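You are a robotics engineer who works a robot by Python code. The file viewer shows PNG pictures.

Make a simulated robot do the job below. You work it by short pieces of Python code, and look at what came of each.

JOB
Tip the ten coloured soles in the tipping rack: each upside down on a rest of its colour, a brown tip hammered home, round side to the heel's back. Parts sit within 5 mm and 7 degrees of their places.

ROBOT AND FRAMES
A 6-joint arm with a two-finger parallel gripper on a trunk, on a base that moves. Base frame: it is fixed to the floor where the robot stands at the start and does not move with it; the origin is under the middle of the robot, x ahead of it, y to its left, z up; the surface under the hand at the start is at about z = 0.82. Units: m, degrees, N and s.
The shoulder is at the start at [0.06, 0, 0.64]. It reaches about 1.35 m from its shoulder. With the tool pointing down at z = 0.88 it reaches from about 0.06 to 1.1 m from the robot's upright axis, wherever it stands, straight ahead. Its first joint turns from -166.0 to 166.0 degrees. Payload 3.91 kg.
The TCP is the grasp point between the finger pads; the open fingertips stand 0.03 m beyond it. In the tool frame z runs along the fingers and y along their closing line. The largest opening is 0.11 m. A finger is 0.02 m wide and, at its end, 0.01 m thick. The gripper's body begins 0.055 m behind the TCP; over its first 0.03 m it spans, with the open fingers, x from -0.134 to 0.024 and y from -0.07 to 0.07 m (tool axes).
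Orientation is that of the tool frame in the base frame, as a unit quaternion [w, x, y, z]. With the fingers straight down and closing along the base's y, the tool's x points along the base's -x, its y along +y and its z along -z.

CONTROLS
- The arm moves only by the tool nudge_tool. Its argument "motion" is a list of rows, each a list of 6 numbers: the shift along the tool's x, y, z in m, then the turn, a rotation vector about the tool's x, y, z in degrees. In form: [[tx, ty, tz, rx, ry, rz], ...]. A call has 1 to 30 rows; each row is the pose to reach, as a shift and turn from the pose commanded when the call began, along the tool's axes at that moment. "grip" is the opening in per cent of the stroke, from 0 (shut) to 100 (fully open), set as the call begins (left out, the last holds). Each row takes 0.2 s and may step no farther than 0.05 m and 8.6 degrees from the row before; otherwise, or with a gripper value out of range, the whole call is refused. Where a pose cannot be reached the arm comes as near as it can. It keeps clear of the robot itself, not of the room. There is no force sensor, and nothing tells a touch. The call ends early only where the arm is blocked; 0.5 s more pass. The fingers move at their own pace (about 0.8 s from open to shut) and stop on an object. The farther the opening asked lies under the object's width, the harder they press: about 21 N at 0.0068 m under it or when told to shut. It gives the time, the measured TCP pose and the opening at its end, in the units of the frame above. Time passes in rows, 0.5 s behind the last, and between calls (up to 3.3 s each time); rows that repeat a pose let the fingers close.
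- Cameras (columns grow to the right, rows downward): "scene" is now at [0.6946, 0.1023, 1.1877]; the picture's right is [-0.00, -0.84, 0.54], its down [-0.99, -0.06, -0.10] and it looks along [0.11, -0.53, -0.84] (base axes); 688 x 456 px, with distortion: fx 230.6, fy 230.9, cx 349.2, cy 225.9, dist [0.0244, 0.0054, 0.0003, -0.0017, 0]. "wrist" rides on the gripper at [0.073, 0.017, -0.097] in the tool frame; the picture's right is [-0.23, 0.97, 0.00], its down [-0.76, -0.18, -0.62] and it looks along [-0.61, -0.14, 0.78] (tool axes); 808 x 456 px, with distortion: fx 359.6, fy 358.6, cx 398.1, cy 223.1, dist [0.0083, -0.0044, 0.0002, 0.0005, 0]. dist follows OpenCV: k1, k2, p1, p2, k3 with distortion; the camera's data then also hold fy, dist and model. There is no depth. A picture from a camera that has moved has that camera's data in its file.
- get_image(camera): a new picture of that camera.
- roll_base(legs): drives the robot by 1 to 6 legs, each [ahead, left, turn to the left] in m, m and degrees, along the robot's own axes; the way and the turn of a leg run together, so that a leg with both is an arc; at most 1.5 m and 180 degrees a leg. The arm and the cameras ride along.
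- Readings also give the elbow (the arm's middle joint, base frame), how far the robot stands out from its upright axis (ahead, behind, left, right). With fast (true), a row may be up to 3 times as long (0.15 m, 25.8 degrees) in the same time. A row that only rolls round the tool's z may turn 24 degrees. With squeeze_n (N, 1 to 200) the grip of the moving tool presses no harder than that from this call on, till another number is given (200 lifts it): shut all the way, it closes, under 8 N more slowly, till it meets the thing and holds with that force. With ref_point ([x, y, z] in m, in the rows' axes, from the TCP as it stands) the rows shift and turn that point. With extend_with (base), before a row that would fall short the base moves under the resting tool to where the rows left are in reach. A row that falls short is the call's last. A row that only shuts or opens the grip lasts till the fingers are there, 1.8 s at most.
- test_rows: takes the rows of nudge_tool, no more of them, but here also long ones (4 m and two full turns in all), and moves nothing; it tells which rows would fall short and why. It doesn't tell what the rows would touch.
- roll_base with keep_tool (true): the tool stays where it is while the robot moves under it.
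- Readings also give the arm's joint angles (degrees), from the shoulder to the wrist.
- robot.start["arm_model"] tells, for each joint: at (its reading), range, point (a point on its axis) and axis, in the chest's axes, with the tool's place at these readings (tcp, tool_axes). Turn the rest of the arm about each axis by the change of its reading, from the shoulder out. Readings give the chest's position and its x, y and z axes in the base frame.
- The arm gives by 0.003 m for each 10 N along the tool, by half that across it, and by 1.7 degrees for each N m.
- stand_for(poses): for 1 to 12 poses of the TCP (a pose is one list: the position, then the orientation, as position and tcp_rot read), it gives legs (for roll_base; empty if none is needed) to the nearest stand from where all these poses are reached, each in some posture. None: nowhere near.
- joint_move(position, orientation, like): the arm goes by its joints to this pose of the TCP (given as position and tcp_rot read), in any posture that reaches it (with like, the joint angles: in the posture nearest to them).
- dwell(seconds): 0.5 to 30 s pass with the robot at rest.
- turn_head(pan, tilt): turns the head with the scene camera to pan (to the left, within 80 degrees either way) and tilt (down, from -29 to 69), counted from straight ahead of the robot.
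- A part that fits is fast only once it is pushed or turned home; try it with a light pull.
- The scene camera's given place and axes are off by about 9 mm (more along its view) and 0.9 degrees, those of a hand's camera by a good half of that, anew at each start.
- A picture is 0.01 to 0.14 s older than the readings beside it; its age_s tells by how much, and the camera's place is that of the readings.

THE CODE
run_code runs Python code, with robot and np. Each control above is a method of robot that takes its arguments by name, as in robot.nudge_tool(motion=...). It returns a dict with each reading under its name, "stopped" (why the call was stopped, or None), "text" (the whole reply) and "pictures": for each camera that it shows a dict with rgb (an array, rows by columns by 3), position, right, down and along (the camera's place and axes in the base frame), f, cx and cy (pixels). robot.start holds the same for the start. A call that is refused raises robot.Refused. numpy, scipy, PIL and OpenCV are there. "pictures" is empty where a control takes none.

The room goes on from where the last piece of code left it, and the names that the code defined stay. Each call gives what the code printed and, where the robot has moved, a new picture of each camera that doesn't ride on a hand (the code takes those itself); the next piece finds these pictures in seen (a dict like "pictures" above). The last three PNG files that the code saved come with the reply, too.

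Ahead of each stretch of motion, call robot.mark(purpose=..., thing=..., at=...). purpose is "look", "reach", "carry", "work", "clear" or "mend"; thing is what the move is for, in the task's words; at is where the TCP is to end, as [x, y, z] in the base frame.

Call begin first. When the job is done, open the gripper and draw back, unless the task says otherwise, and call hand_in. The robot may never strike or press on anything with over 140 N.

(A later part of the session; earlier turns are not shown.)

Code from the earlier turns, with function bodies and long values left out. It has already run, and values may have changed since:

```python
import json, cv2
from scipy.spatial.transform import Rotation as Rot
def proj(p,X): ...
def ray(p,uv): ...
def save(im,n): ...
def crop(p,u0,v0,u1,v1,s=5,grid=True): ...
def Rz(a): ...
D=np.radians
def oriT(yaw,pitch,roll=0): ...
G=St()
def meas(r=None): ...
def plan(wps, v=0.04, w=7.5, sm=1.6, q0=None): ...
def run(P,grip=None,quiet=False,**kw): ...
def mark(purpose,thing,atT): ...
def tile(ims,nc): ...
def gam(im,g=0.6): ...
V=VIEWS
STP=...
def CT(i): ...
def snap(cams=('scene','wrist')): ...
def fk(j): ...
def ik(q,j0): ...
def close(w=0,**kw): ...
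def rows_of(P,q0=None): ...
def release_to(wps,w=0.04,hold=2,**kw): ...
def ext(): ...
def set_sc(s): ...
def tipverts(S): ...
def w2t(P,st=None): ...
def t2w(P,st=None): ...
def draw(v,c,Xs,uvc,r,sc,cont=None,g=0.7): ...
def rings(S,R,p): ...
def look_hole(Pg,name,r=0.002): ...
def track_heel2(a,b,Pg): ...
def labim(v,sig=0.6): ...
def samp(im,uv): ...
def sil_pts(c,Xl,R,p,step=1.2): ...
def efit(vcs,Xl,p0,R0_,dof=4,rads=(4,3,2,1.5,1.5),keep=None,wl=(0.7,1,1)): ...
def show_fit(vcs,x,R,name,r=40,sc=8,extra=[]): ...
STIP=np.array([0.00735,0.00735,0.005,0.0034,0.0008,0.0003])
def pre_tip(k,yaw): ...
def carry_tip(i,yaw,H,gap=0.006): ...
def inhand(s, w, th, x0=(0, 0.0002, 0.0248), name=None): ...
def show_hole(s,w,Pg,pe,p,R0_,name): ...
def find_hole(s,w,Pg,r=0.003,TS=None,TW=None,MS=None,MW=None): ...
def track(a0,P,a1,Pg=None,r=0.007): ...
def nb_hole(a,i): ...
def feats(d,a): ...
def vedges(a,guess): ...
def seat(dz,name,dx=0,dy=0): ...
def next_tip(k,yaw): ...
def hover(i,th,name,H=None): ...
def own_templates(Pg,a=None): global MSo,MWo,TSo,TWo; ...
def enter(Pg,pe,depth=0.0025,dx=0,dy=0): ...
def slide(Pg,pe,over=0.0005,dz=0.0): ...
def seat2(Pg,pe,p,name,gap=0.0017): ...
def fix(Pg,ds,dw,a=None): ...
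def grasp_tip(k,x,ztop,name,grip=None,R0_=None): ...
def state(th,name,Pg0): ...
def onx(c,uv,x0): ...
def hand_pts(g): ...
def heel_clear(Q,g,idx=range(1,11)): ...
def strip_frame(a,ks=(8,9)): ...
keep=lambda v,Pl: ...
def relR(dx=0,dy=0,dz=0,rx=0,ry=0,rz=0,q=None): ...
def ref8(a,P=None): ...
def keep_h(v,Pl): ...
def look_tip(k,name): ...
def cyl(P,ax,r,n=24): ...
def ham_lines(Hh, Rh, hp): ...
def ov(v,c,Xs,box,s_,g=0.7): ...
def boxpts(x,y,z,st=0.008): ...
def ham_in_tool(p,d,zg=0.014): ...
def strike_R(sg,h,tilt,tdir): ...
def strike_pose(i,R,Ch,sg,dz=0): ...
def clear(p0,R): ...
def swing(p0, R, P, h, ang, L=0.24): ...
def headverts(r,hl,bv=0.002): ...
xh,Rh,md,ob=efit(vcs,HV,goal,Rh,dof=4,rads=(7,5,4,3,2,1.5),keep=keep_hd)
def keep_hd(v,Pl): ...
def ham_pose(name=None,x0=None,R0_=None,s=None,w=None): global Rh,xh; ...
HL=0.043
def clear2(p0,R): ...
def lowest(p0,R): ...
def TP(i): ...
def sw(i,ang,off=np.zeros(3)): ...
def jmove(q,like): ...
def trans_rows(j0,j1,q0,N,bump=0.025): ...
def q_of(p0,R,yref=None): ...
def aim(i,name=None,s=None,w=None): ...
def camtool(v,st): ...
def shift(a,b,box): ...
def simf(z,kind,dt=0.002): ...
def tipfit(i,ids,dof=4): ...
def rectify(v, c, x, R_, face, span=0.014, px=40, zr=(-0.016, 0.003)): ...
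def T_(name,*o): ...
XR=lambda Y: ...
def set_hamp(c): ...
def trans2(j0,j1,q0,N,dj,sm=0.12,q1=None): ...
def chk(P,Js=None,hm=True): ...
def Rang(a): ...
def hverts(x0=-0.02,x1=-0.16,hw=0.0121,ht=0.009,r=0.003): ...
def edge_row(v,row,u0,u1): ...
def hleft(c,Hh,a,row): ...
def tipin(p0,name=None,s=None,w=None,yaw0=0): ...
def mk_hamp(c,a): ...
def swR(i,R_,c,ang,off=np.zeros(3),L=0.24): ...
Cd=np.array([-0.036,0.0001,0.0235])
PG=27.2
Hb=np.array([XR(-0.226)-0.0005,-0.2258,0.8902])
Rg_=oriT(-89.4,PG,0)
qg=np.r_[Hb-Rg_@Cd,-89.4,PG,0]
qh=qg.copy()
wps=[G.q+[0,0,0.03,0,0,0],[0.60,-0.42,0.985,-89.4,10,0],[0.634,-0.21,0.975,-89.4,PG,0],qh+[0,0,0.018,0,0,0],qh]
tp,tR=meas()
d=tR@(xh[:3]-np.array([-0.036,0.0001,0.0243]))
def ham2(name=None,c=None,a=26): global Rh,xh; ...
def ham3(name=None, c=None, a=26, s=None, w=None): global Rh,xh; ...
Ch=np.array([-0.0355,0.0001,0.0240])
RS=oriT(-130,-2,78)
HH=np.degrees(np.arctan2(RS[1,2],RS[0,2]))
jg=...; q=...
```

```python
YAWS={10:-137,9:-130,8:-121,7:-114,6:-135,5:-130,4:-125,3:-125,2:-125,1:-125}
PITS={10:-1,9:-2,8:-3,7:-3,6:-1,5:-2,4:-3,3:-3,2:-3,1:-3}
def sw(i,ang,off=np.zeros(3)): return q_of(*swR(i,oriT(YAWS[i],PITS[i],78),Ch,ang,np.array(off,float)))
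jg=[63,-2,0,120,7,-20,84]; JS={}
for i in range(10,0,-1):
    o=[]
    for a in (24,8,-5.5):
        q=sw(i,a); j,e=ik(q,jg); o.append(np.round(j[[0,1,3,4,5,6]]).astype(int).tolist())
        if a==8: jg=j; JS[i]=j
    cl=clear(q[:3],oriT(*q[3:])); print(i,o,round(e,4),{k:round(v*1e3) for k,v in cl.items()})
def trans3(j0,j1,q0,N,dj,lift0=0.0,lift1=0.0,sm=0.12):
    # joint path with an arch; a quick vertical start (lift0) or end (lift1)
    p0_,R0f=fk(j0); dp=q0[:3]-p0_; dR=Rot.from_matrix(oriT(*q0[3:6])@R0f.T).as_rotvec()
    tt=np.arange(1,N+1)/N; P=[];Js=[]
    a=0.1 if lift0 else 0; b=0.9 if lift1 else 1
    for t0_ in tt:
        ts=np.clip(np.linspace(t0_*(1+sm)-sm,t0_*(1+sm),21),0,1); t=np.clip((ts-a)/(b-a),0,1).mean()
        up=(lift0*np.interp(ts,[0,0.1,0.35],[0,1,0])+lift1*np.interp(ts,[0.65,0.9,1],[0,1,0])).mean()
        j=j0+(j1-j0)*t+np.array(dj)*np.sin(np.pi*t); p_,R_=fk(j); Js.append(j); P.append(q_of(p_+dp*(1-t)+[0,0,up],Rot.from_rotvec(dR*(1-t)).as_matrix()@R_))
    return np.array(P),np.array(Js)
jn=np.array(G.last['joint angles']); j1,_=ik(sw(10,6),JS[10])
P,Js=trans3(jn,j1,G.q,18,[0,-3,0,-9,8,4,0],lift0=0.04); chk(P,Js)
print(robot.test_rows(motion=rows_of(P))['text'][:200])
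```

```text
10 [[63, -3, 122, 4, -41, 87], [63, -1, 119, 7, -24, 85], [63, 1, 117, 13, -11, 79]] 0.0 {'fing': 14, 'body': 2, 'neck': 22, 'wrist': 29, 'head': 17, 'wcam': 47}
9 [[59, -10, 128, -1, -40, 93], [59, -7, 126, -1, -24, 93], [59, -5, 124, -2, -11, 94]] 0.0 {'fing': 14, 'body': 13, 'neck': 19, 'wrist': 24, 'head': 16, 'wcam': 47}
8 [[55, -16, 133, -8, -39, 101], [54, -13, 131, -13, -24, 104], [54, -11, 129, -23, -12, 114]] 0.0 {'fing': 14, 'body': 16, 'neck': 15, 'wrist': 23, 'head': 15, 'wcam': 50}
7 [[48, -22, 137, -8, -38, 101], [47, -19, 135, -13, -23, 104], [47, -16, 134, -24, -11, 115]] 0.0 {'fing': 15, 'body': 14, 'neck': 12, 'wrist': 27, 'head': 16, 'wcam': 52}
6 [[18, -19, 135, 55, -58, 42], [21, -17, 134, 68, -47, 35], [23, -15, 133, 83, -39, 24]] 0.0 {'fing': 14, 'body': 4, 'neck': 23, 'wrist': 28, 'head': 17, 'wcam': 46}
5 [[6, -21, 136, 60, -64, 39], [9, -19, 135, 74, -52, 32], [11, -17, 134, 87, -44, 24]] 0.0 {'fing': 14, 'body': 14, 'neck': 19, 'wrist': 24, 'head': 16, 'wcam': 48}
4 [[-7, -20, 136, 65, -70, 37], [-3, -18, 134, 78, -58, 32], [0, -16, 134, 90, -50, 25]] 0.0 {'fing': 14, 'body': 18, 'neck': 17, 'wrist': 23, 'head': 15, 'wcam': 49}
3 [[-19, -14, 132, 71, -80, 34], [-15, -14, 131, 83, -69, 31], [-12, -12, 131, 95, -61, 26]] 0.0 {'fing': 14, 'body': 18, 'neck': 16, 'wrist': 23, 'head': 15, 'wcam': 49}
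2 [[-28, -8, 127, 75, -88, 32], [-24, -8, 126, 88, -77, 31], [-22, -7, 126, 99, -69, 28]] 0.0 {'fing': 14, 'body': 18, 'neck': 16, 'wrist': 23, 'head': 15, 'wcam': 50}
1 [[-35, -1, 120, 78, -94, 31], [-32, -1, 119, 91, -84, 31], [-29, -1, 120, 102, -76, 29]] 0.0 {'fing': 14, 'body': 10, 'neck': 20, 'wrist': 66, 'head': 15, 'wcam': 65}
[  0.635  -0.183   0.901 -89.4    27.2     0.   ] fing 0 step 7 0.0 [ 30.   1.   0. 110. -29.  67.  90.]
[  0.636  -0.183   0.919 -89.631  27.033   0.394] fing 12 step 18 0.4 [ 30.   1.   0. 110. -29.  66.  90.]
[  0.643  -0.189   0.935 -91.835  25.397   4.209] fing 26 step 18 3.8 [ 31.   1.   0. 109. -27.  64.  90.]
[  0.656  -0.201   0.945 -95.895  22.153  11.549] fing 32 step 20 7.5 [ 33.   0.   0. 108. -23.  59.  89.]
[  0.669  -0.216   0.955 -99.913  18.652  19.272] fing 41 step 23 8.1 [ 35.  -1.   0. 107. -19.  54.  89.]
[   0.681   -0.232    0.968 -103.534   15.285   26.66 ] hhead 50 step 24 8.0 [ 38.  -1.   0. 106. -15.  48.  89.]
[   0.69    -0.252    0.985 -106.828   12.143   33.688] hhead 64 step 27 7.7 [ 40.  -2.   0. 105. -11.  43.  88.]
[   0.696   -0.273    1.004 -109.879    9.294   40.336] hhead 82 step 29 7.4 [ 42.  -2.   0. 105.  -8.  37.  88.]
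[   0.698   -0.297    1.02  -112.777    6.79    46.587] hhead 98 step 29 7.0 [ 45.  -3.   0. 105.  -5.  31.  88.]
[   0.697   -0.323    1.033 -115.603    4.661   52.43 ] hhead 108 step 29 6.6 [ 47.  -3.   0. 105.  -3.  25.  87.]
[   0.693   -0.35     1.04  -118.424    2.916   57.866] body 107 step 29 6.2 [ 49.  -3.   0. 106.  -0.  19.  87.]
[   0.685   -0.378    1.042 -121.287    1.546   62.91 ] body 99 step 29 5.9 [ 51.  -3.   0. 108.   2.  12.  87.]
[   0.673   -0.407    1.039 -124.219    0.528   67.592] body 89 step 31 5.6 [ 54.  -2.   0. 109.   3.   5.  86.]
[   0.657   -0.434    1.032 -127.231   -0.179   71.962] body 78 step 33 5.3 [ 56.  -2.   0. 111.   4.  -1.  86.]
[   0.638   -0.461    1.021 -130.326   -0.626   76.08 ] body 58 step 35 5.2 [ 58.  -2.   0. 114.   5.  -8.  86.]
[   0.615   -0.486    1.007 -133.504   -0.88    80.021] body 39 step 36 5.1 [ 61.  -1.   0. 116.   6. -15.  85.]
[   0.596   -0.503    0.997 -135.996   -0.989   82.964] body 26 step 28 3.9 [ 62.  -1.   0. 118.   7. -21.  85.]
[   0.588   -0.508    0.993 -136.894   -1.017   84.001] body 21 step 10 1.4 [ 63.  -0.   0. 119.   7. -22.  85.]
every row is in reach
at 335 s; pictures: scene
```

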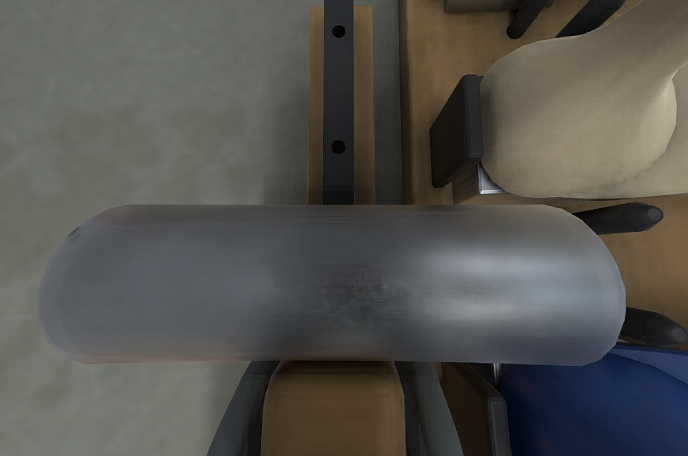

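```python
YAWS={10:-130,9:-129,8:-125,7:-118,6:-127,5:-125,4:-125,3:-125,2:-125,1:-125}
PITS={10:-2.5,9:-2,8:-2,7:-3,6:-2,5:-2,4:-2,3:-2,2:-2,1:-3}
j1,_=ik(sw(10,6),JS[10]); print(np.round(j1))
P,Js=trans3(jn,j1,G.q,19,[0,-3,0,-9,16,4,-10],lift0=0.04); chk(P,Js)
t_=robot.test_rows(motion=rows_of(P))['text']; print(t_[:200]); assert 'every row' in t_
mark('carry','hammer',P[-1])
run(P)
s,w=ham3('h_a20.png')
def aimw(i,s,w,name=None):
    # tip's place from the wrist camera alone, its height being known
    vcs=[(w,CT(w))]; tp,tR=meas()
    x,R_,md,ob=efit(vcs,tipverts(STIP),w2t(TP(i)),tR.T,dof=4,rads=(8,6,4,3,2,1.5))
    c=CT(w); o=t2w(c['position']); d=t2w(x[:3])-o
    print('tip',i,'tool',np.round(x[:3]*1e3,1),'world-TP',np.round((t2w(x[:3])-TP(i))*1e3,1),'pred px',np.round(proj(c,w2t(TP(i))[None])[0],1),'seen px',np.round(proj(c,x[None,:3])[0],1),'yaw',round(x[3],1),round(md,2))
    if name: save(draw(w,c,rings(STIP,R_,x[:3])[1:],proj(c,x[:3]),50,8),name)
    return x
x=aimw(10,s,w,'h_a20b.png')
save(gam(w['rgb'],0.7),'h_a20c.png')
```

```text
[ 66.  -1.   0. 119. -20. -23. 110.]
[  0.635  -0.183   0.9   -89.4    27.2     0.   ] fing 0 step 6 0.0 [ 30.   1.   0. 110. -29.  67.  90.]
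[  0.636  -0.183   0.917 -89.524  27.108   0.221] fing 10 step 17 0.2 [ 30.   1.   0. 110. -29.  66.  90.]
[  0.641  -0.189   0.933 -91.217  25.829   3.279] fing 25 step 18 3.0 [ 31.   1.   0. 109. -27.  64.  90.]
[  0.652  -0.201   0.943 -94.678  23.144   9.743] hhead 31 step 19 6.5 [ 33.   0.   0. 108. -24.  60.  89.]
[  0.664  -0.217   0.953 -98.484  20.167  17.124] fing 39 step 23 7.6 [ 35.  -1.   0. 107. -20.  55.  88.]
[   0.674   -0.236    0.965 -102.114   17.419   24.29 ] hhead 49 step 24 7.4 [ 38.  -1.   0. 106. -17.  50.  88.]
[   0.682   -0.257    0.98  -105.643   14.927   31.196] hhead 60 step 27 7.3 [ 40.  -2.   0. 105. -14.  44.  88.]
[   0.686   -0.28     0.997 -109.121   12.69    37.791] hhead 76 step 30 7.0 [ 42.  -2.   0. 105. -12.  39.  88.]
[   0.687   -0.306    1.015 -112.563   10.686   44.035] hhead 91 step 31 6.8 [ 45.  -3.   0. 105. -10.  33.  89.]
[   0.685   -0.333    1.029 -115.945    8.885   49.9  ] hhead 98 step 30 6.5 [ 47.  -3.   0. 105.  -9.  28.  90.]
[   0.68    -0.36     1.039 -119.202    7.255   55.377] hhead 105 step 30 6.2 [ 50.  -3.   0. 106.  -8.  22.  91.]
[   0.672   -0.388    1.044 -122.236    5.763   60.471] hhead 101 step 29 5.8 [ 52.  -3.   0. 107.  -8.  16.  93.]
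[   0.661   -0.415    1.045 -124.928    4.376   65.197] hhead 94 step 29 5.4 [ 54.  -3.   0. 108.  -9.   9.  95.]
[   0.648   -0.44     1.041 -127.152    3.053   69.576] hhead 86 step 28 5.0 [ 57.  -2.   0. 110. -11.   3.  98.]
[   0.634   -0.462    1.033 -128.799    1.75    73.627] body 74 step 28 4.5 [ 59.  -2.   0. 112. -12.  -4. 100.]
[   0.617   -0.482    1.022 -129.788    0.414   77.368] hhead 56 step 27 4.1 [ 62.  -2.   0. 114. -15. -10. 104.]
[   0.6     -0.497    1.008 -130.088   -1.007   80.825] hhead 40 step 27 3.8 [ 64.  -1.   0. 117. -17. -17. 107.]
[   0.587   -0.506    0.998 -129.887   -2.124   83.189] hhead 29 step 19 2.6 [ 66.  -1.   0. 118. -19. -22. 109.]
[   0.582   -0.508    0.994 -129.736   -2.542   84.006] hhead 25 step 7 0.9 [ 66.  -1.   0. 119. -20. -23. 110.]
every row is in reach
t 339.7 at [ 0.5817 -0.5086  0.9941] [-129.6   -2.6   83.9] err mm [-0.7 -0.4  0.2] deg [ 0.2 -0.  -0.1] grip 0.0238 j [66.5, -1.2, 0.0, 119.1, -20.8, -23.3, 111.0] stop None
315 hammer [-35.8  -1.6  23.6] 0.1 0.2
tip 10 tool [-36.5 -68.3  28.5] world-TP [-0.4 -0.4  1.1] pred px [269.5 266.4] seen px [272.2 267. ] yaw 1.3 0.24
at 340 s; pictures: scene, h_a20.png, h_a20b.png, h_a20c.png
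```

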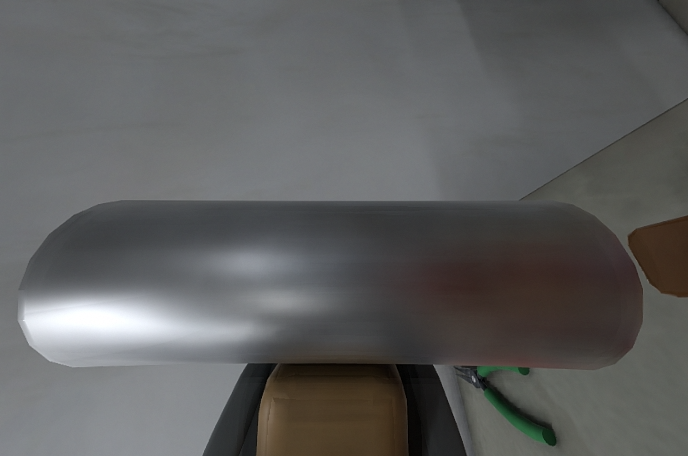

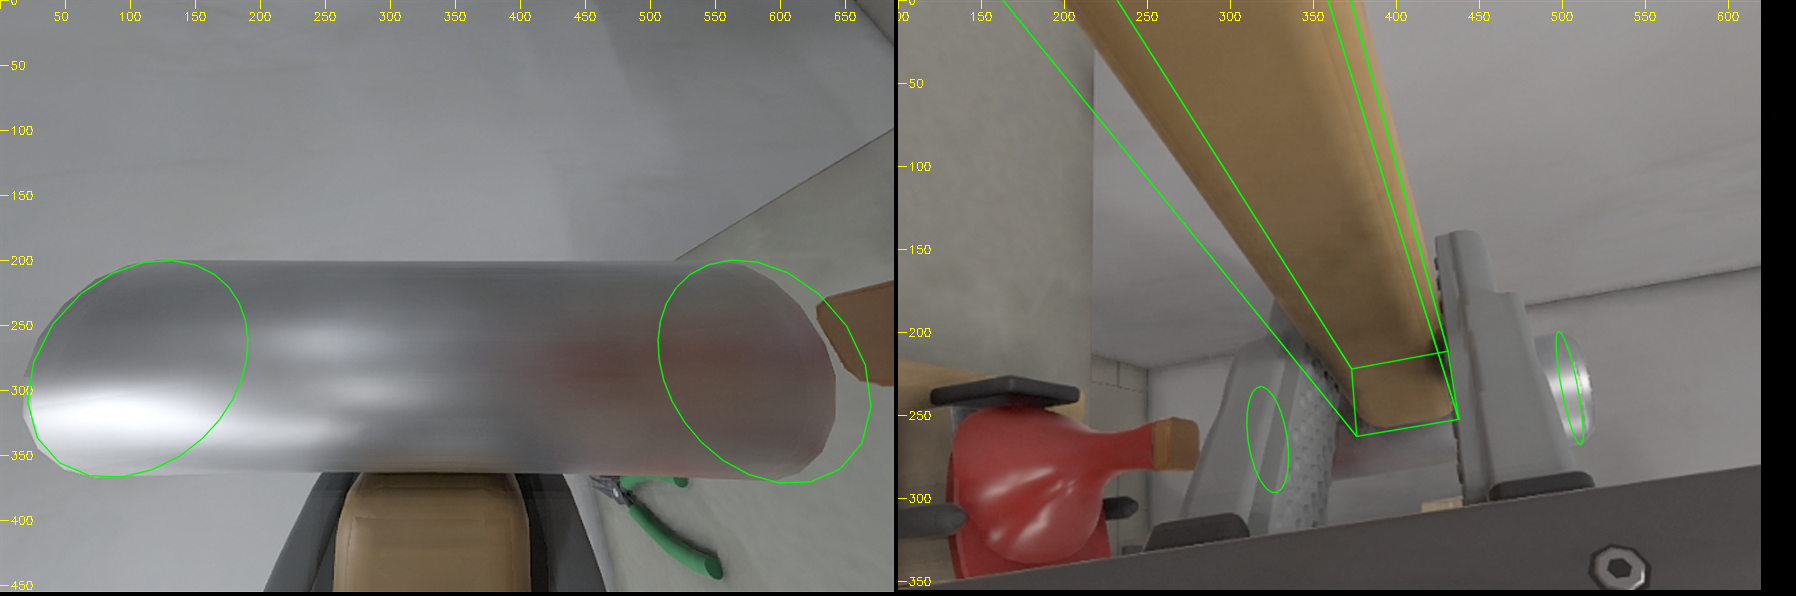

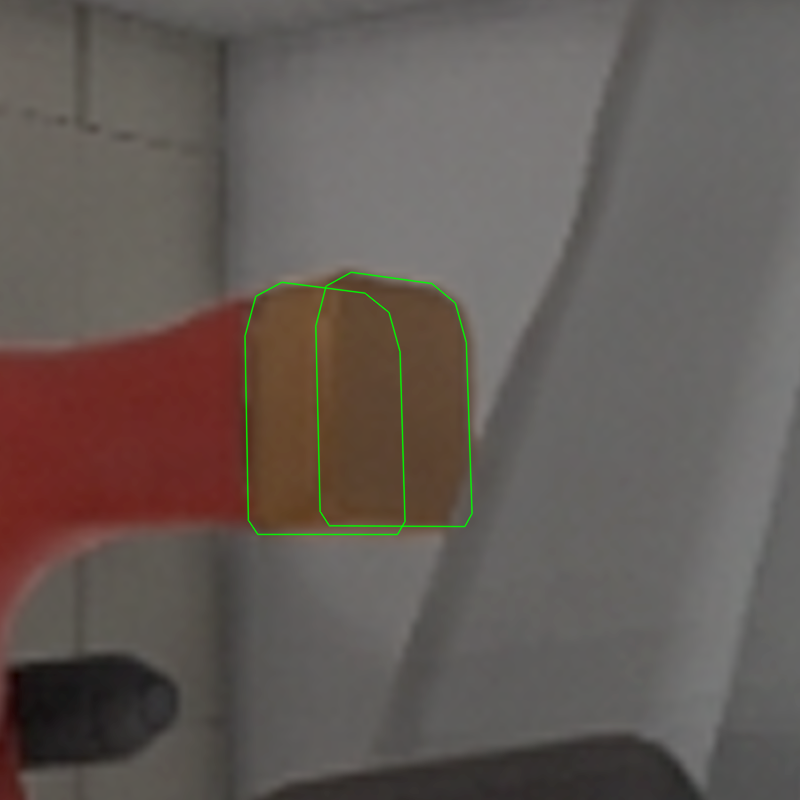

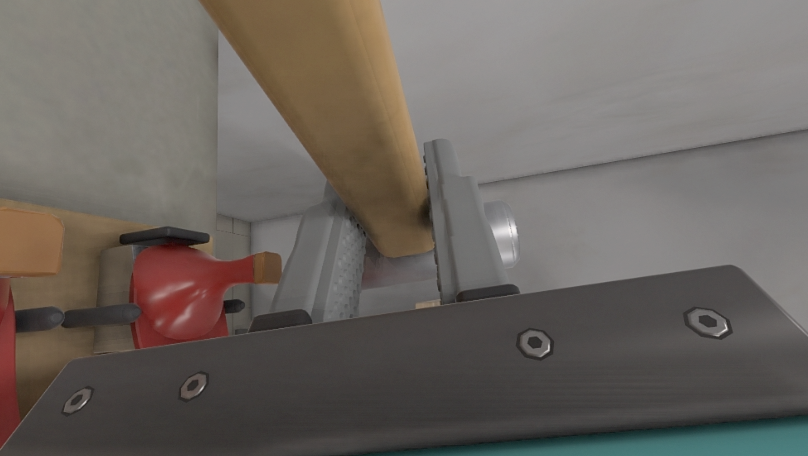

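```python
def hmeas(s):
    # outline of the hammer's head in the scene picture: top, bottom at two columns, left and right ends
    L_=cv2.GaussianBlur(labim(s).astype(np.float32),(0,0),1.0)
    def e(pr,o): g=np.linalg.norm(pr[2:]-pr[:-2],axis=1); j=np.argmax(g); return o+1+j+(0.5*(g[j-1]-g[j+1])/(g[j-1]-2*g[j]+g[j+1]) if 0<j<len(g)-1 else 0)
    return np.round([e(L_[150:235,155:175].mean(1),150),e(L_[335:420,155:175].mean(1),335),e(L_[300:315,2:110].mean(0),2)],1)
print(hmeas(V[313]),hmeas(V[315])); s_ref,w_ref=s,w
def blows(i,n,off=np.zeros(3),top=19.8,bot=-5.5,back=-1.2,up=0.0,end=6):
    U=np.array([0,0,up,0,0,0]); P=[]
    for k in range(n):
        P+=[sw(i,top-3,off)+U*0.8,sw(i,top,off)+U,sw(i,bot,off),sw(i,back,off)]
    return P+[sw(i,end,off)]
OFF=np.array([0,-0.0004,0.0005])
P=blows(10,3,OFF); t_=robot.test_rows(motion=rows_of(P))['text']; print(t_[:200]); assert 'every row' in t_
mark('work','hammer tip 10 home',sw(10,0,OFF))
run(P,fast=True)
s,w=snap(); set_sc(s); print(hmeas(s))
x=aimw(10,s,w,'h_b20b.png')
save(tile([gam(w_ref['rgb'],0.7),gam(w['rgb'],0.7)],1),'h_b20c.png')
```

```text
[204.1 361.6  37.2] [199.9 341.8  23. ]
every row is in reach
t 343.6 at [ 0.5805 -0.5092  0.992 ] [-129.9   -2.8   83.7] err mm [-1.9 -0.6 -2.4] deg [-0.2 -0.2 -0.3] grip 0.0238 j [66.4, -1.1, 0.0, 119.1, -20.3, -23.0, 110.7] stop None
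[191.1 337.4  42. ]
tip 10 tool [-35.7 -67.   28.9] world-TP [-0.9 -0.3  0.1] pred px [273.5 262.8] seen px [274.2 264.7] yaw -0.1 0.31
at 344 s; pictures: scene, h_b20b.png, h_b20c.png
```

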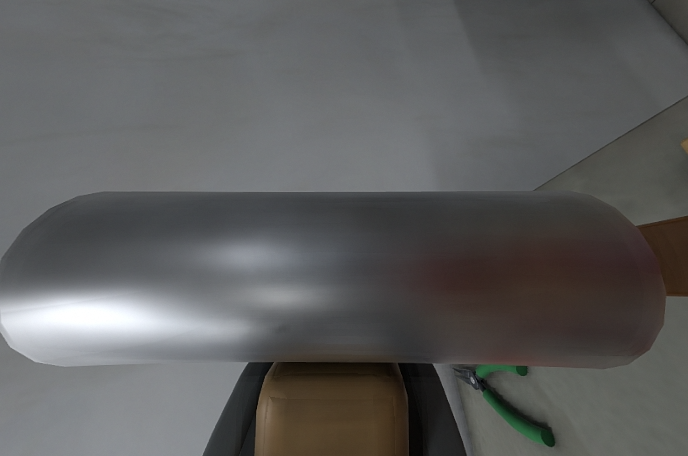

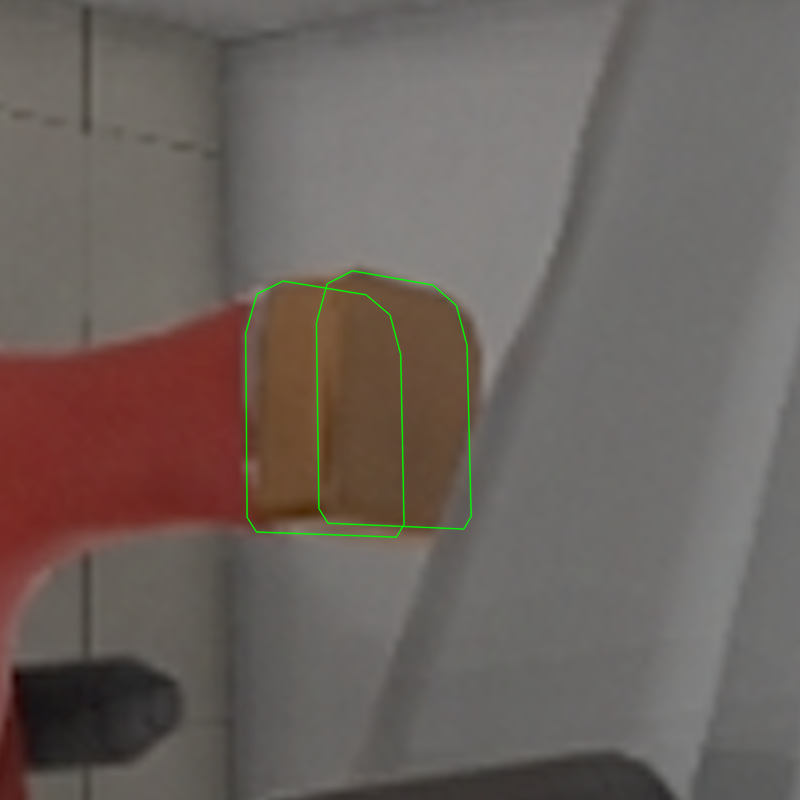

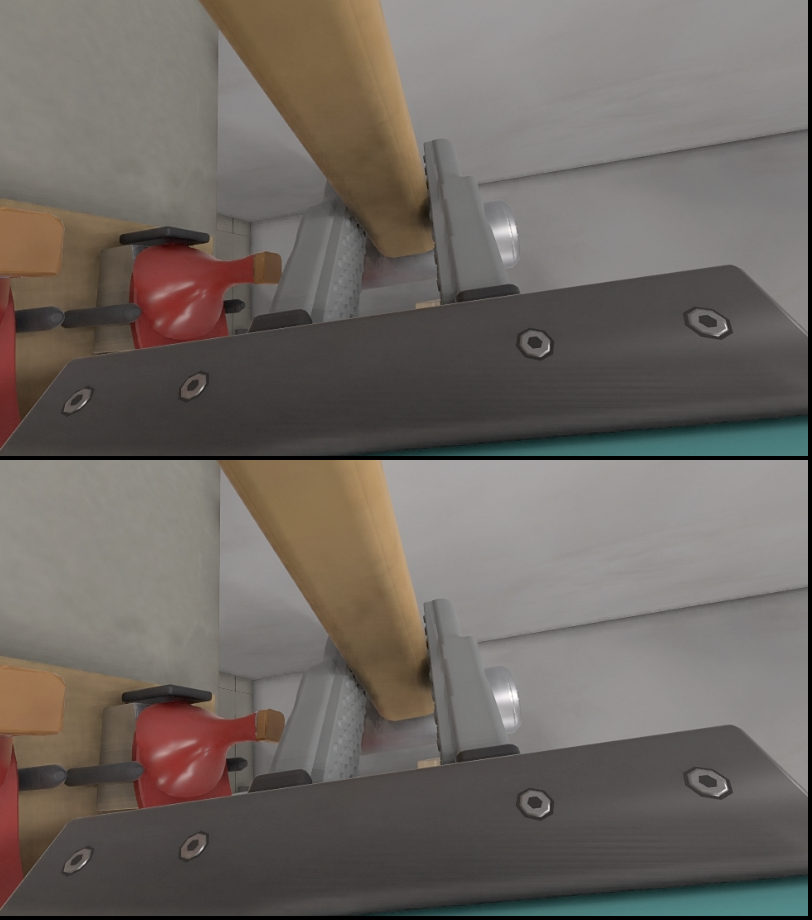

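```python
def tipw(i,w,s=None,name=None,yaws=(-20,-10,0,10,20),keep=None):
    vcs=[(w,CT(w))]; tp,tR=STP[w['st']]; out=[]
    for y0 in yaws:
        x,R_,md,ob=efit(vcs,tipverts(STIP),w2t(TP(i),w['st']),tR.T@Rz(D(y0)),dof=4,rads=(6,4,3,2,1.5),keep=keep)
        out.append(((ob[0][4]**2).mean()-0.3*md,x,R_,md,y0)); print(y0,np.round(x[:3]*1e3,1),round(x[3]+y0,1),round(md,2),round(out[-1][0],2))
    return max(out,key=lambda o:o[0])
o=tipw(10,w); o0=tipw(10,w_ref)
save(tile([gam(crop(v,240,240,300,295,14),0.55) for v in (w_ref,w)],2),'h_t10r.png')
save(tile([gam(crop(v,600,190,688,320,7),0.55) for v in (s_ref,s)],2),'h_t10s.png')
```

```text
-20 [-35.7 -67.1  29. ] 0.2 0.28 0.76
-10 [-35.5 -66.8  28.7] 0.2 0.3 0.75
0 [-35.5 -66.9  28.7] 0.1 0.3 0.75
10 [-35.5 -66.8  28.7] 0.0 0.3 0.75
20 [-35.2 -66.6  28.3] -0.3 0.27 0.75
-20 [-36.4 -68.2  28.4] 1.2 0.22 0.73
-10 [-36.5 -68.3  28.5] 1.2 0.23 0.73
0 [-36.5 -68.3  28.5] 1.2 0.23 0.73
10 [-36.5 -68.3  28.5] 1.1 0.23 0.73
20 [-36.5 -68.3  28.5] 1.3 0.22 0.73
at 344 s; pictures: h_t10r.png, h_t10s.png
```

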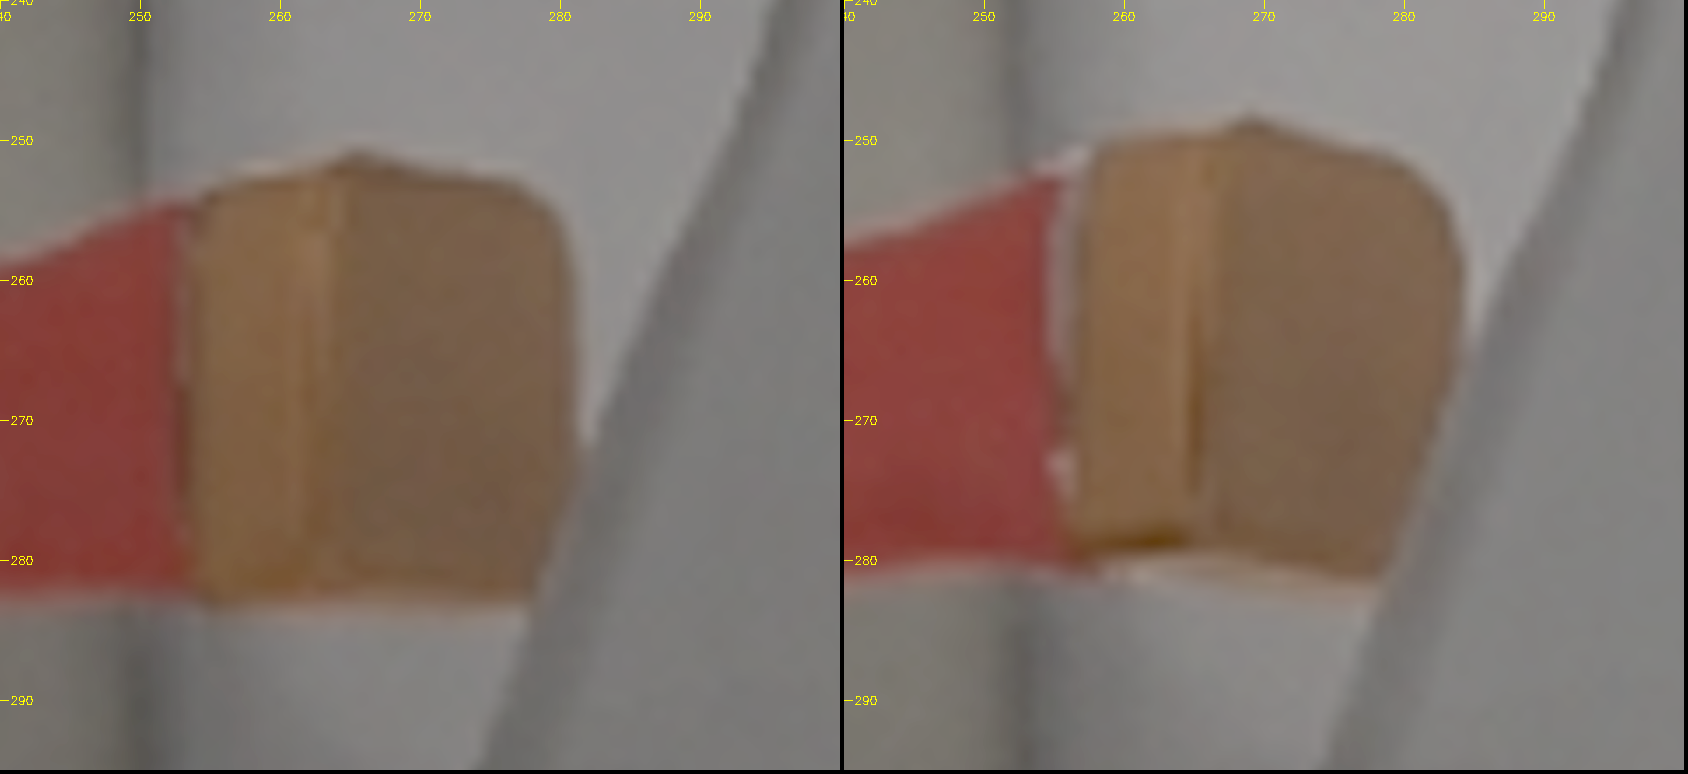

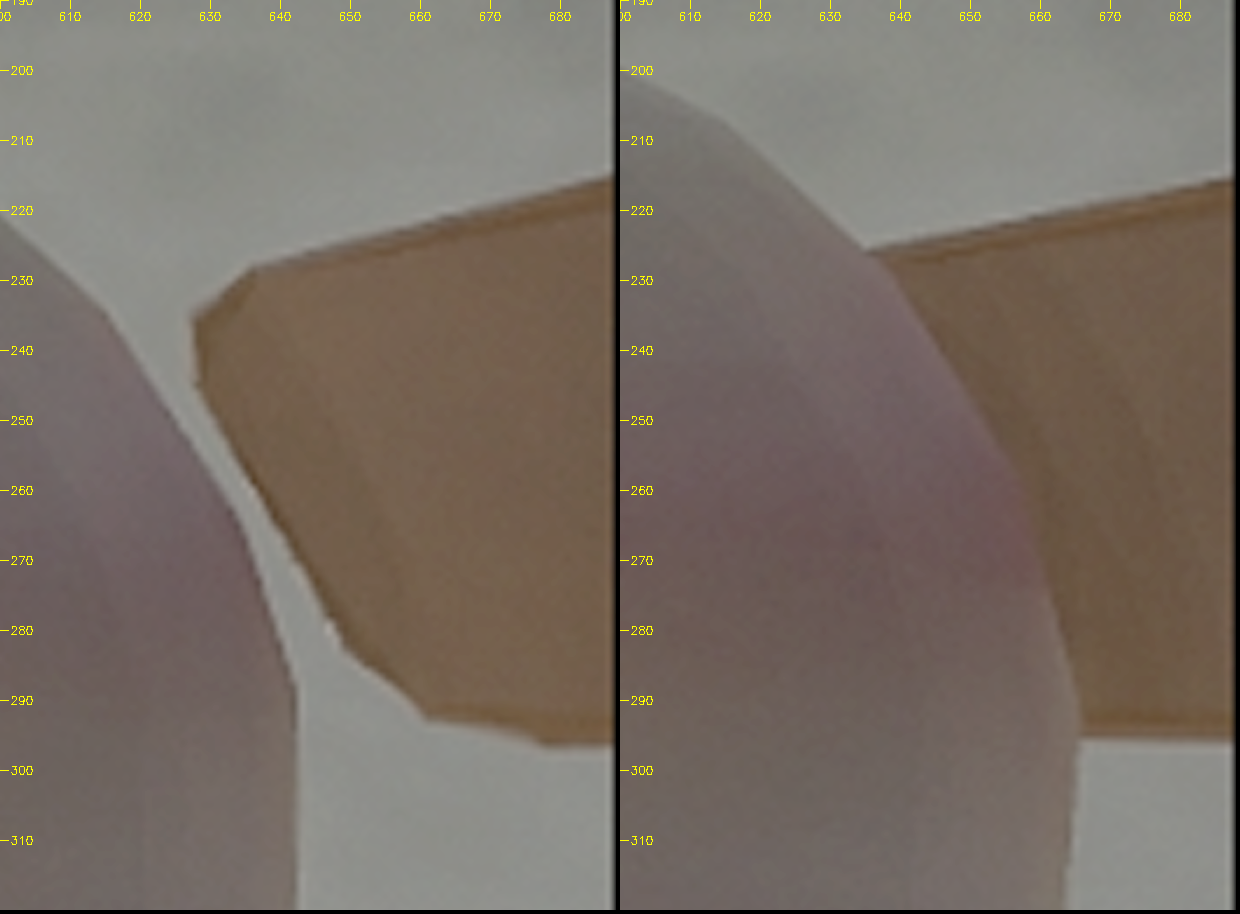

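```python
def hpos(s):
    # centre of the head in tool x,z from its two long outline edges
    L_=cv2.GaussianBlur(labim(s).astype(np.float32),(0,0),1.0); c=CT(s)
    def e(pr,o): g=np.linalg.norm(pr[2:]-pr[:-2],axis=1); j=np.argmax(g); return o+1+j+(0.5*(g[j-1]-g[j+1])/(g[j-1]-2*g[j]+g[j+1]) if 0<j<len(g)-1 else 0)
    vt=np.median([e(L_[140:240,u:u+12].mean(1),140) for u in range(150,260,12)]); vb=np.median([e(L_[325:420,u:u+12].mean(1),325) for u in range(190,225,8)])
    a=[np.arctan2(d[0],d[2]) for d in (ray(c,np.array([205.,vt]))[0],ray(c,np.array([205.,vb]))[0])]
    dist=0.0145/np.sin(abs(a[1]-a[0])/2); m=np.mean(a); p=c['position']+dist*np.array([np.sin(m),0,np.cos(m)])
    return np.array([p[0],0.0001,p[2]]),vt,vb
for k in (313,315,317): print(k,*hpos(V[k]))
def onz(c,uv,z,st):
    o=t2w(c['position'],st); d=STP[st][1]@ray(c,np.array(uv,float))[0]; return o+d*(z-o[2])/d[2]
for v,pts in [(V[315],[(637,228),(688,215)]),(V[317],[(636,225.5),(688,215)]),(V[316],[(265.5,251),(277,253)]),(V[318],[(269.5,248.5),(280,251.7)]),(V[316],[(263,283),(278,283)]),(V[318],[(265,279.5),(278,282)]),(V[316],[(263.5,256),(262.5,280)]),(V[318],[(266,254),(265.2,277)])]:
    a,b=[onz(CT(v),p,0.9203,v['st']) for p in pts]; print(v['id'],np.round(a,4),np.round(b,4),round(np.degrees(np.arctan2(*(b-a)[1::-1])),1))
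```

```text
313 [-0.0357  0.0001  0.0236] 204.2970380038023 360.6798947751522
315 [-0.0344  0.0001  0.029 ] 200.15411030128598 342.6738824248314
317 [-0.0367  0.0001  0.027 ] 191.42992262542248 342.155464053154
315 [ 0.5812 -0.5566  0.9203] [ 0.5735 -0.5566  0.9203] -179.8
317 [ 0.5779 -0.5569  0.9203] [ 0.5706 -0.5563  0.9203] 175.4
316 [ 0.5842 -0.5446  0.9203] [ 0.5842 -0.5538  0.9203] -90.0
318 [ 0.5837 -0.5447  0.9203] [ 0.583  -0.553   0.9203] -94.6
316 [ 0.5692 -0.5425  0.9203] [ 0.5695 -0.5541  0.9203] -88.6
318 [ 0.5691 -0.541   0.9203] [ 0.5682 -0.5508  0.9203] -95.3
316 [ 0.5817 -0.5431  0.9203] [ 0.5706 -0.5422  0.9203] 175.4
318 [ 0.5808 -0.542   0.9203] [ 0.5702 -0.5412  0.9203] 175.5
at 344 s; pictures: none, as the robot has not moved
```

```python
Ch=np.array([-0.0365,0.0001,0.0222]); HAMP=mk_hamp(Ch,23)
OFF=np.array([0,-0.0004,0.0005])
q=sw(9,20,OFF); P=plan([sw(10,14,OFF),q],v=0.042); chk(P)
mark('carry','hammer',q)
run(P)
s9,w9=snap(); set_sc(s9)
x=aimw(9,s9,w9,'h_a9.png')
save(gam(w9['rgb'],0.7),'h_a9c.png')
```

```text
[   0.581   -0.507    1.001 -129.658   -2.545   85.758] body 31 step 7 1.8 
[   0.576   -0.498    1.017 -129.422   -2.522   90.04 ] wrist 33 step 19 4.3 
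[   0.572   -0.473    1.03  -129.075   -2.405   93.64 ] wrist 32 step 28 3.6 
[   0.567   -0.439    1.037 -128.694   -2.221   95.79 ] wrist 29 step 35 2.2 
[   0.564   -0.412    1.043 -128.396   -2.076   97.43 ] wrist 33 step 28 1.7 
[   0.563   -0.403    1.045 -128.29    -2.025   98.012] wrist 33 step 10 0.6 
t 345.3 at [ 0.5626 -0.403   1.047 ] [-128.5   -2.4   97.7] err mm [-0.3 -0.2  1.8] deg [-0.2 -0.4 -0.3] grip 0.0238 j [59.5, -9.5, 0.0, 127.1, -3.1, -35.4, 95.2] stop None
tip 9 tool [ -35.6 -126.3   25.1] world-TP [1.5 3.7 3.3] pred px [158.8 295.1] seen px [158.8 289.9] yaw 0.1 0.1
at 345 s; pictures: scene, h_a9.png, h_a9c.png
```

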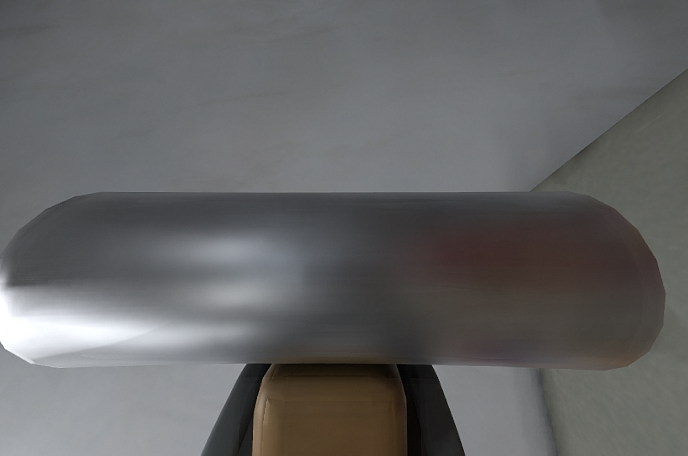

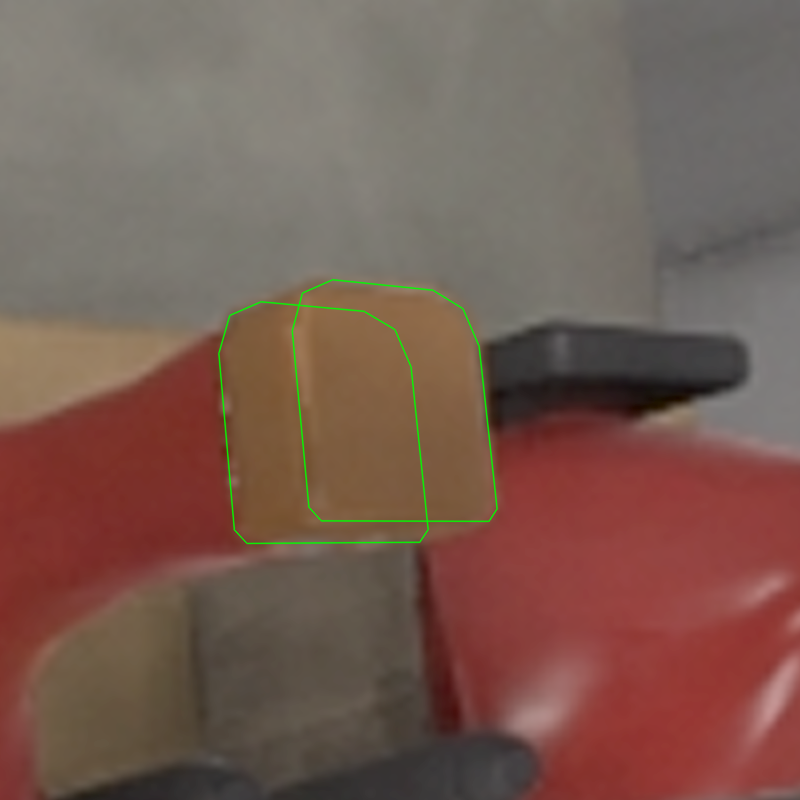

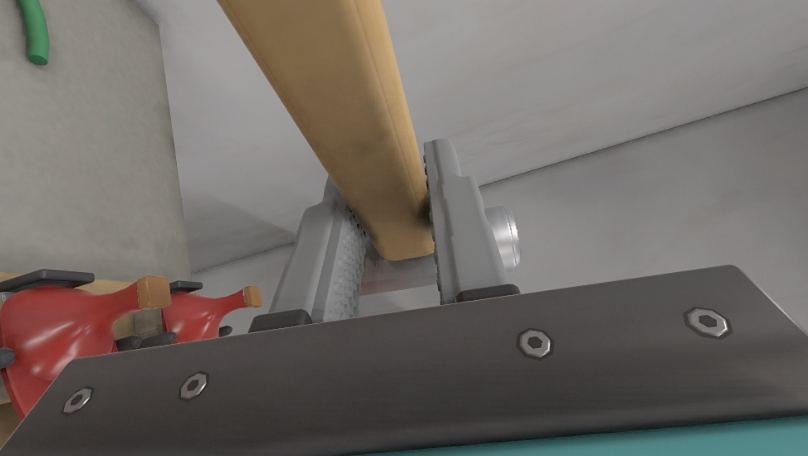

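```python
OFF=np.array([0.0015,0.0003,0.0005])
P=[sw(9,-4.5,OFF),sw(9,-4.0,OFF)]
mark('work','hammer tip 9 home',sw(9,0,OFF))
try: run(P,fast=True)
except RuntimeError as e: print(e)
s,w=snap(); set_sc(s)
save(tile([gam(w9['rgb'],0.7),gam(w['rgb'],0.7)],1),'h_d9.png')
tp,tR=meas(); print('tip in tool',np.round(w2t(TP(9)+OFF)*1e3,1))
```

```text
t 346.0 at [ 0.5914 -0.4226  0.9644] [-128.6   -0.9   75.5] err mm [ 0.9  0.4 10. ] deg [0.6 1.1 1.5] grip 0.0253 j [59.1, -5.4, 0.0, 123.5, -7.2, -13.8, 97.6] stop None
tip in tool [-36.5 -39.2  19.6]
at 346 s; pictures: scene, h_d9.png
```

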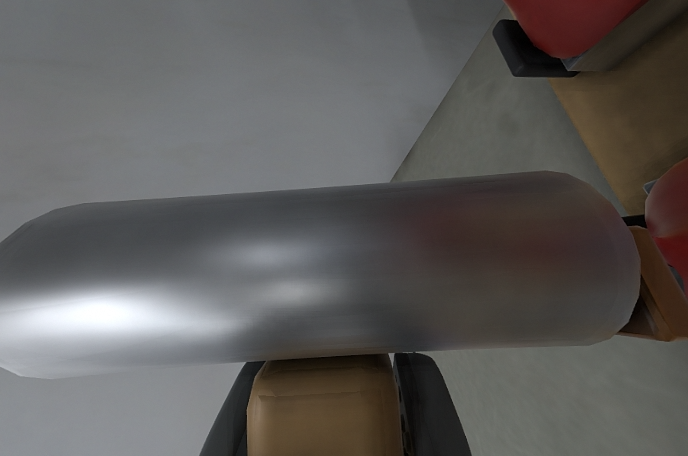

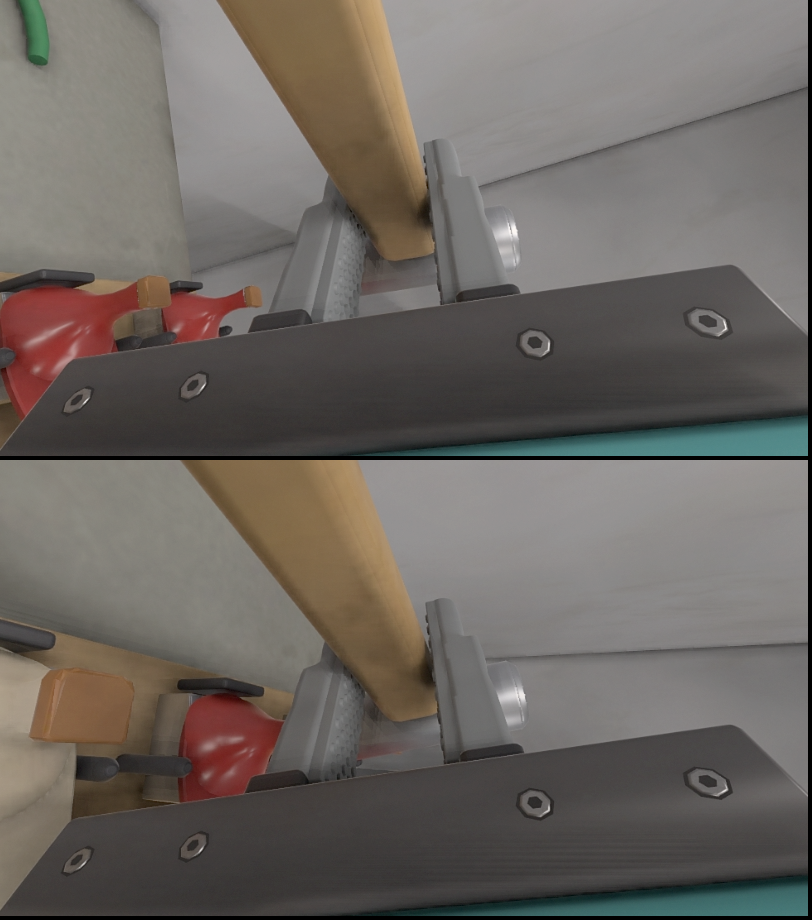

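```python
OFF0=np.array([0,-0.0004,0.0005])
P=[G.q.copy()]+[sw(9,a,OFF0) for a in (1,9,16,20)]
run(P)
s,w=snap(); set_sc(s)
x=aimw(9,s,w)
save(tile([gam(crop(v,125,262,185,320,14),0.55) for v in (w9,w)],2),'h_t9r.png')
```

```text
t 347.8 at [ 0.5624 -0.4015  1.0453] [-128.3   -2.1   97.7] err mm [-0.5  1.3  0.1] deg [ 0.  -0.1 -0.3] grip 0.0239 j [59.4, -9.6, 0.0, 127.2, -3.0, -35.4, 94.9] stop None
tip 9 tool [ -35.6 -123.9   22.8] world-TP [-0.9  6.4  3.8] pred px [163.2 293.7] seen px [160.7 292.9] yaw -0.9 0.18
at 348 s; pictures: scene, h_t9r.png
```

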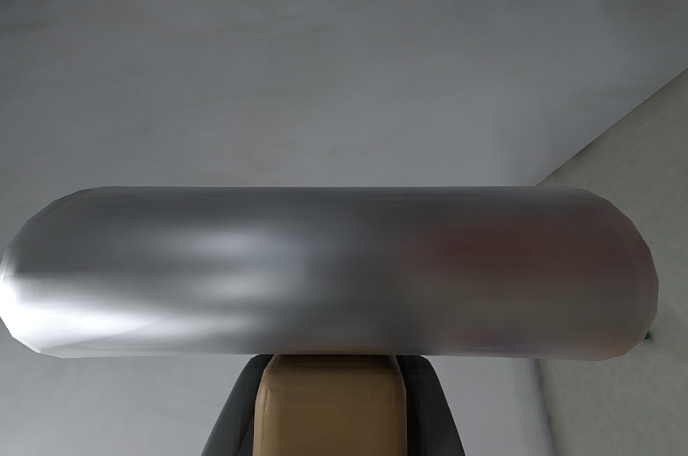

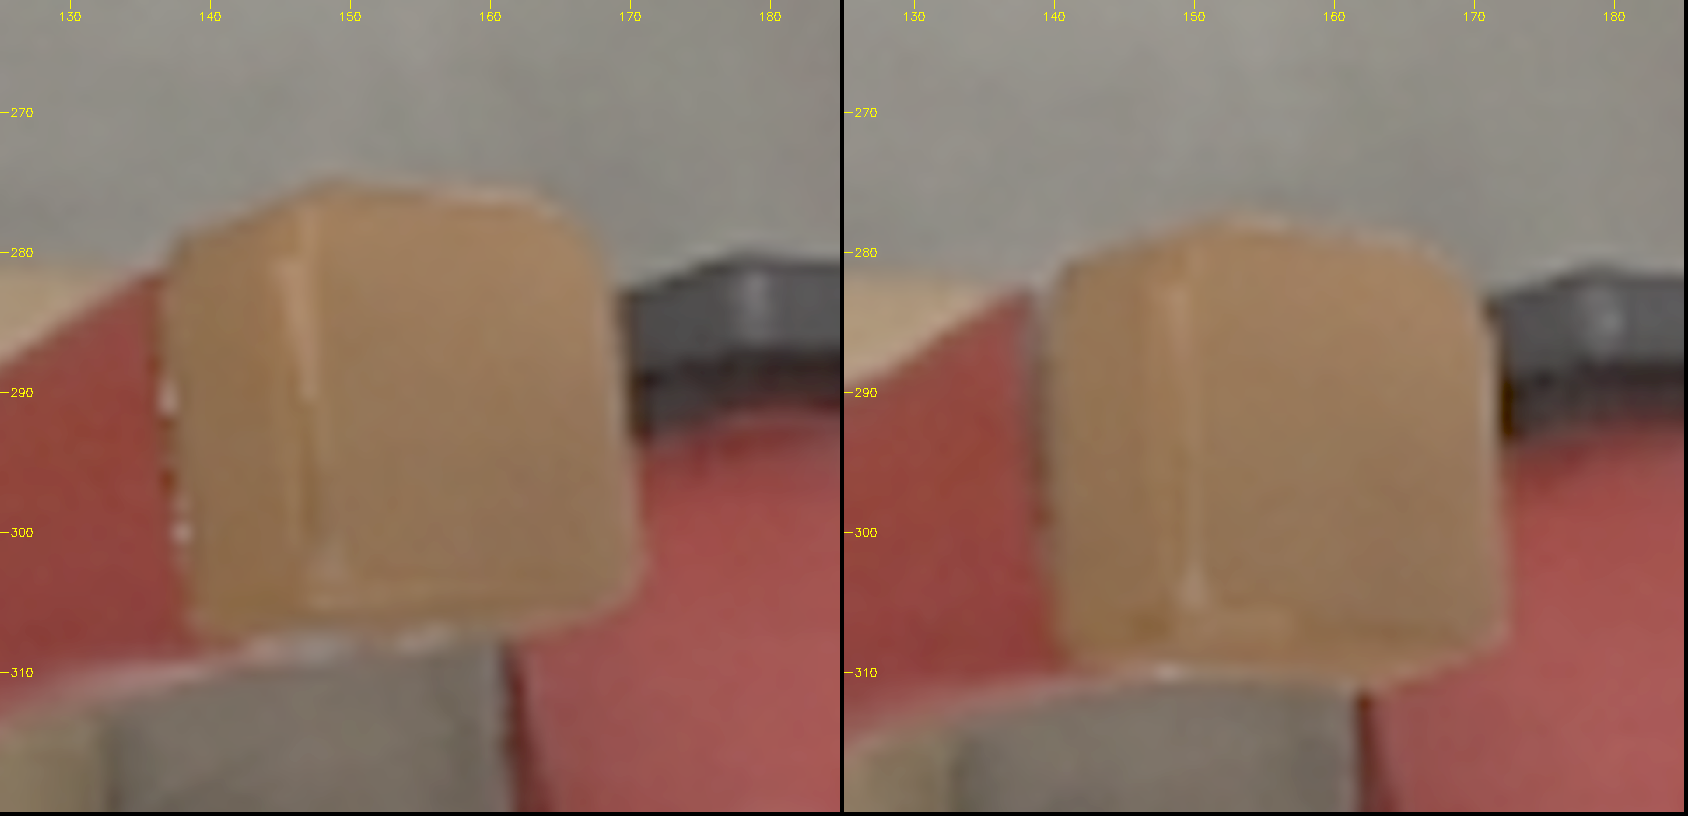

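```python
def hpos(s):
    L_=cv2.GaussianBlur(labim(s).astype(np.float32),(0,0),1.0); c=CT(s)
    def e(pr,o,last=False):
        g=np.linalg.norm(pr[2:]-pr[:-2],axis=1); j=np.argmax(g)
        if last:
            pk=[k for k in range(1,len(g)-1) if g[k]>=g[k-1] and g[k]>=g[k+1] and g[k]>0.45*g.max()]; j=pk[-1]
        return o+1+j+(0.5*(g[j-1]-g[j+1])/(g[j-1]-2*g[j]+g[j+1]) if 0<j<len(g)-1 else 0)
    vt=np.median([e(L_[140:240,u:u+12].mean(1),140) for u in range(250,420,12)]); vb=np.median([e(L_[335:385,u:u+8].mean(1),335) for u in (252,256,412,416)])
    a=[np.arctan2(d[0],d[2]) for d in (ray(c,np.array([335.,vt]))[0],ray(c,np.array([335.,vb]))[0])]
    dist=0.0145/np.sin(abs(a[1]-a[0])/2); m=np.mean(a); p=c['position']+dist*np.array([np.sin(m),0,np.cos(m)])
    return np.array([p[0],0.0001,p[2]]),round(vt,1),round(vb,1)
for k in (313,315,317,319,s['id']): print(k,*hpos(V[k]))
def hang(w,c_):
    # handle angle from its left outline in the wrist picture
    u=edge_row(w,30,190,300); A_=np.arange(18,34,0.25); return A_[np.argmin([abs(hleft(CT(w),c_,a,30)[0]-u) for a in A_])],u
for k in (314,316,318,320,w['id']): print(k,hang(V[k],hpos(V[k-1])[0]))
```

```text
313 [-0.0358  0.0001  0.0235] 204.3 360.8
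315 [-0.0356  0.0001  0.0237] 200.7 363.4
317 [-0.0376  0.0001  0.0222] 191.5 362.3
319 [-0.0376  0.0001  0.0223] 192.0 363.6
323 [-0.0385  0.0001  0.0229] 186.6 355.6
314 (np.float64(25.0), np.int64(219))
316 (np.float64(25.0), np.int64(220))
318 (np.float64(21.75), np.int64(235))
320 (np.float64(21.75), np.int64(235))
324 (np.float64(22.25), np.int64(232))
at 348 s; pictures: none, as the robot has not moved
```

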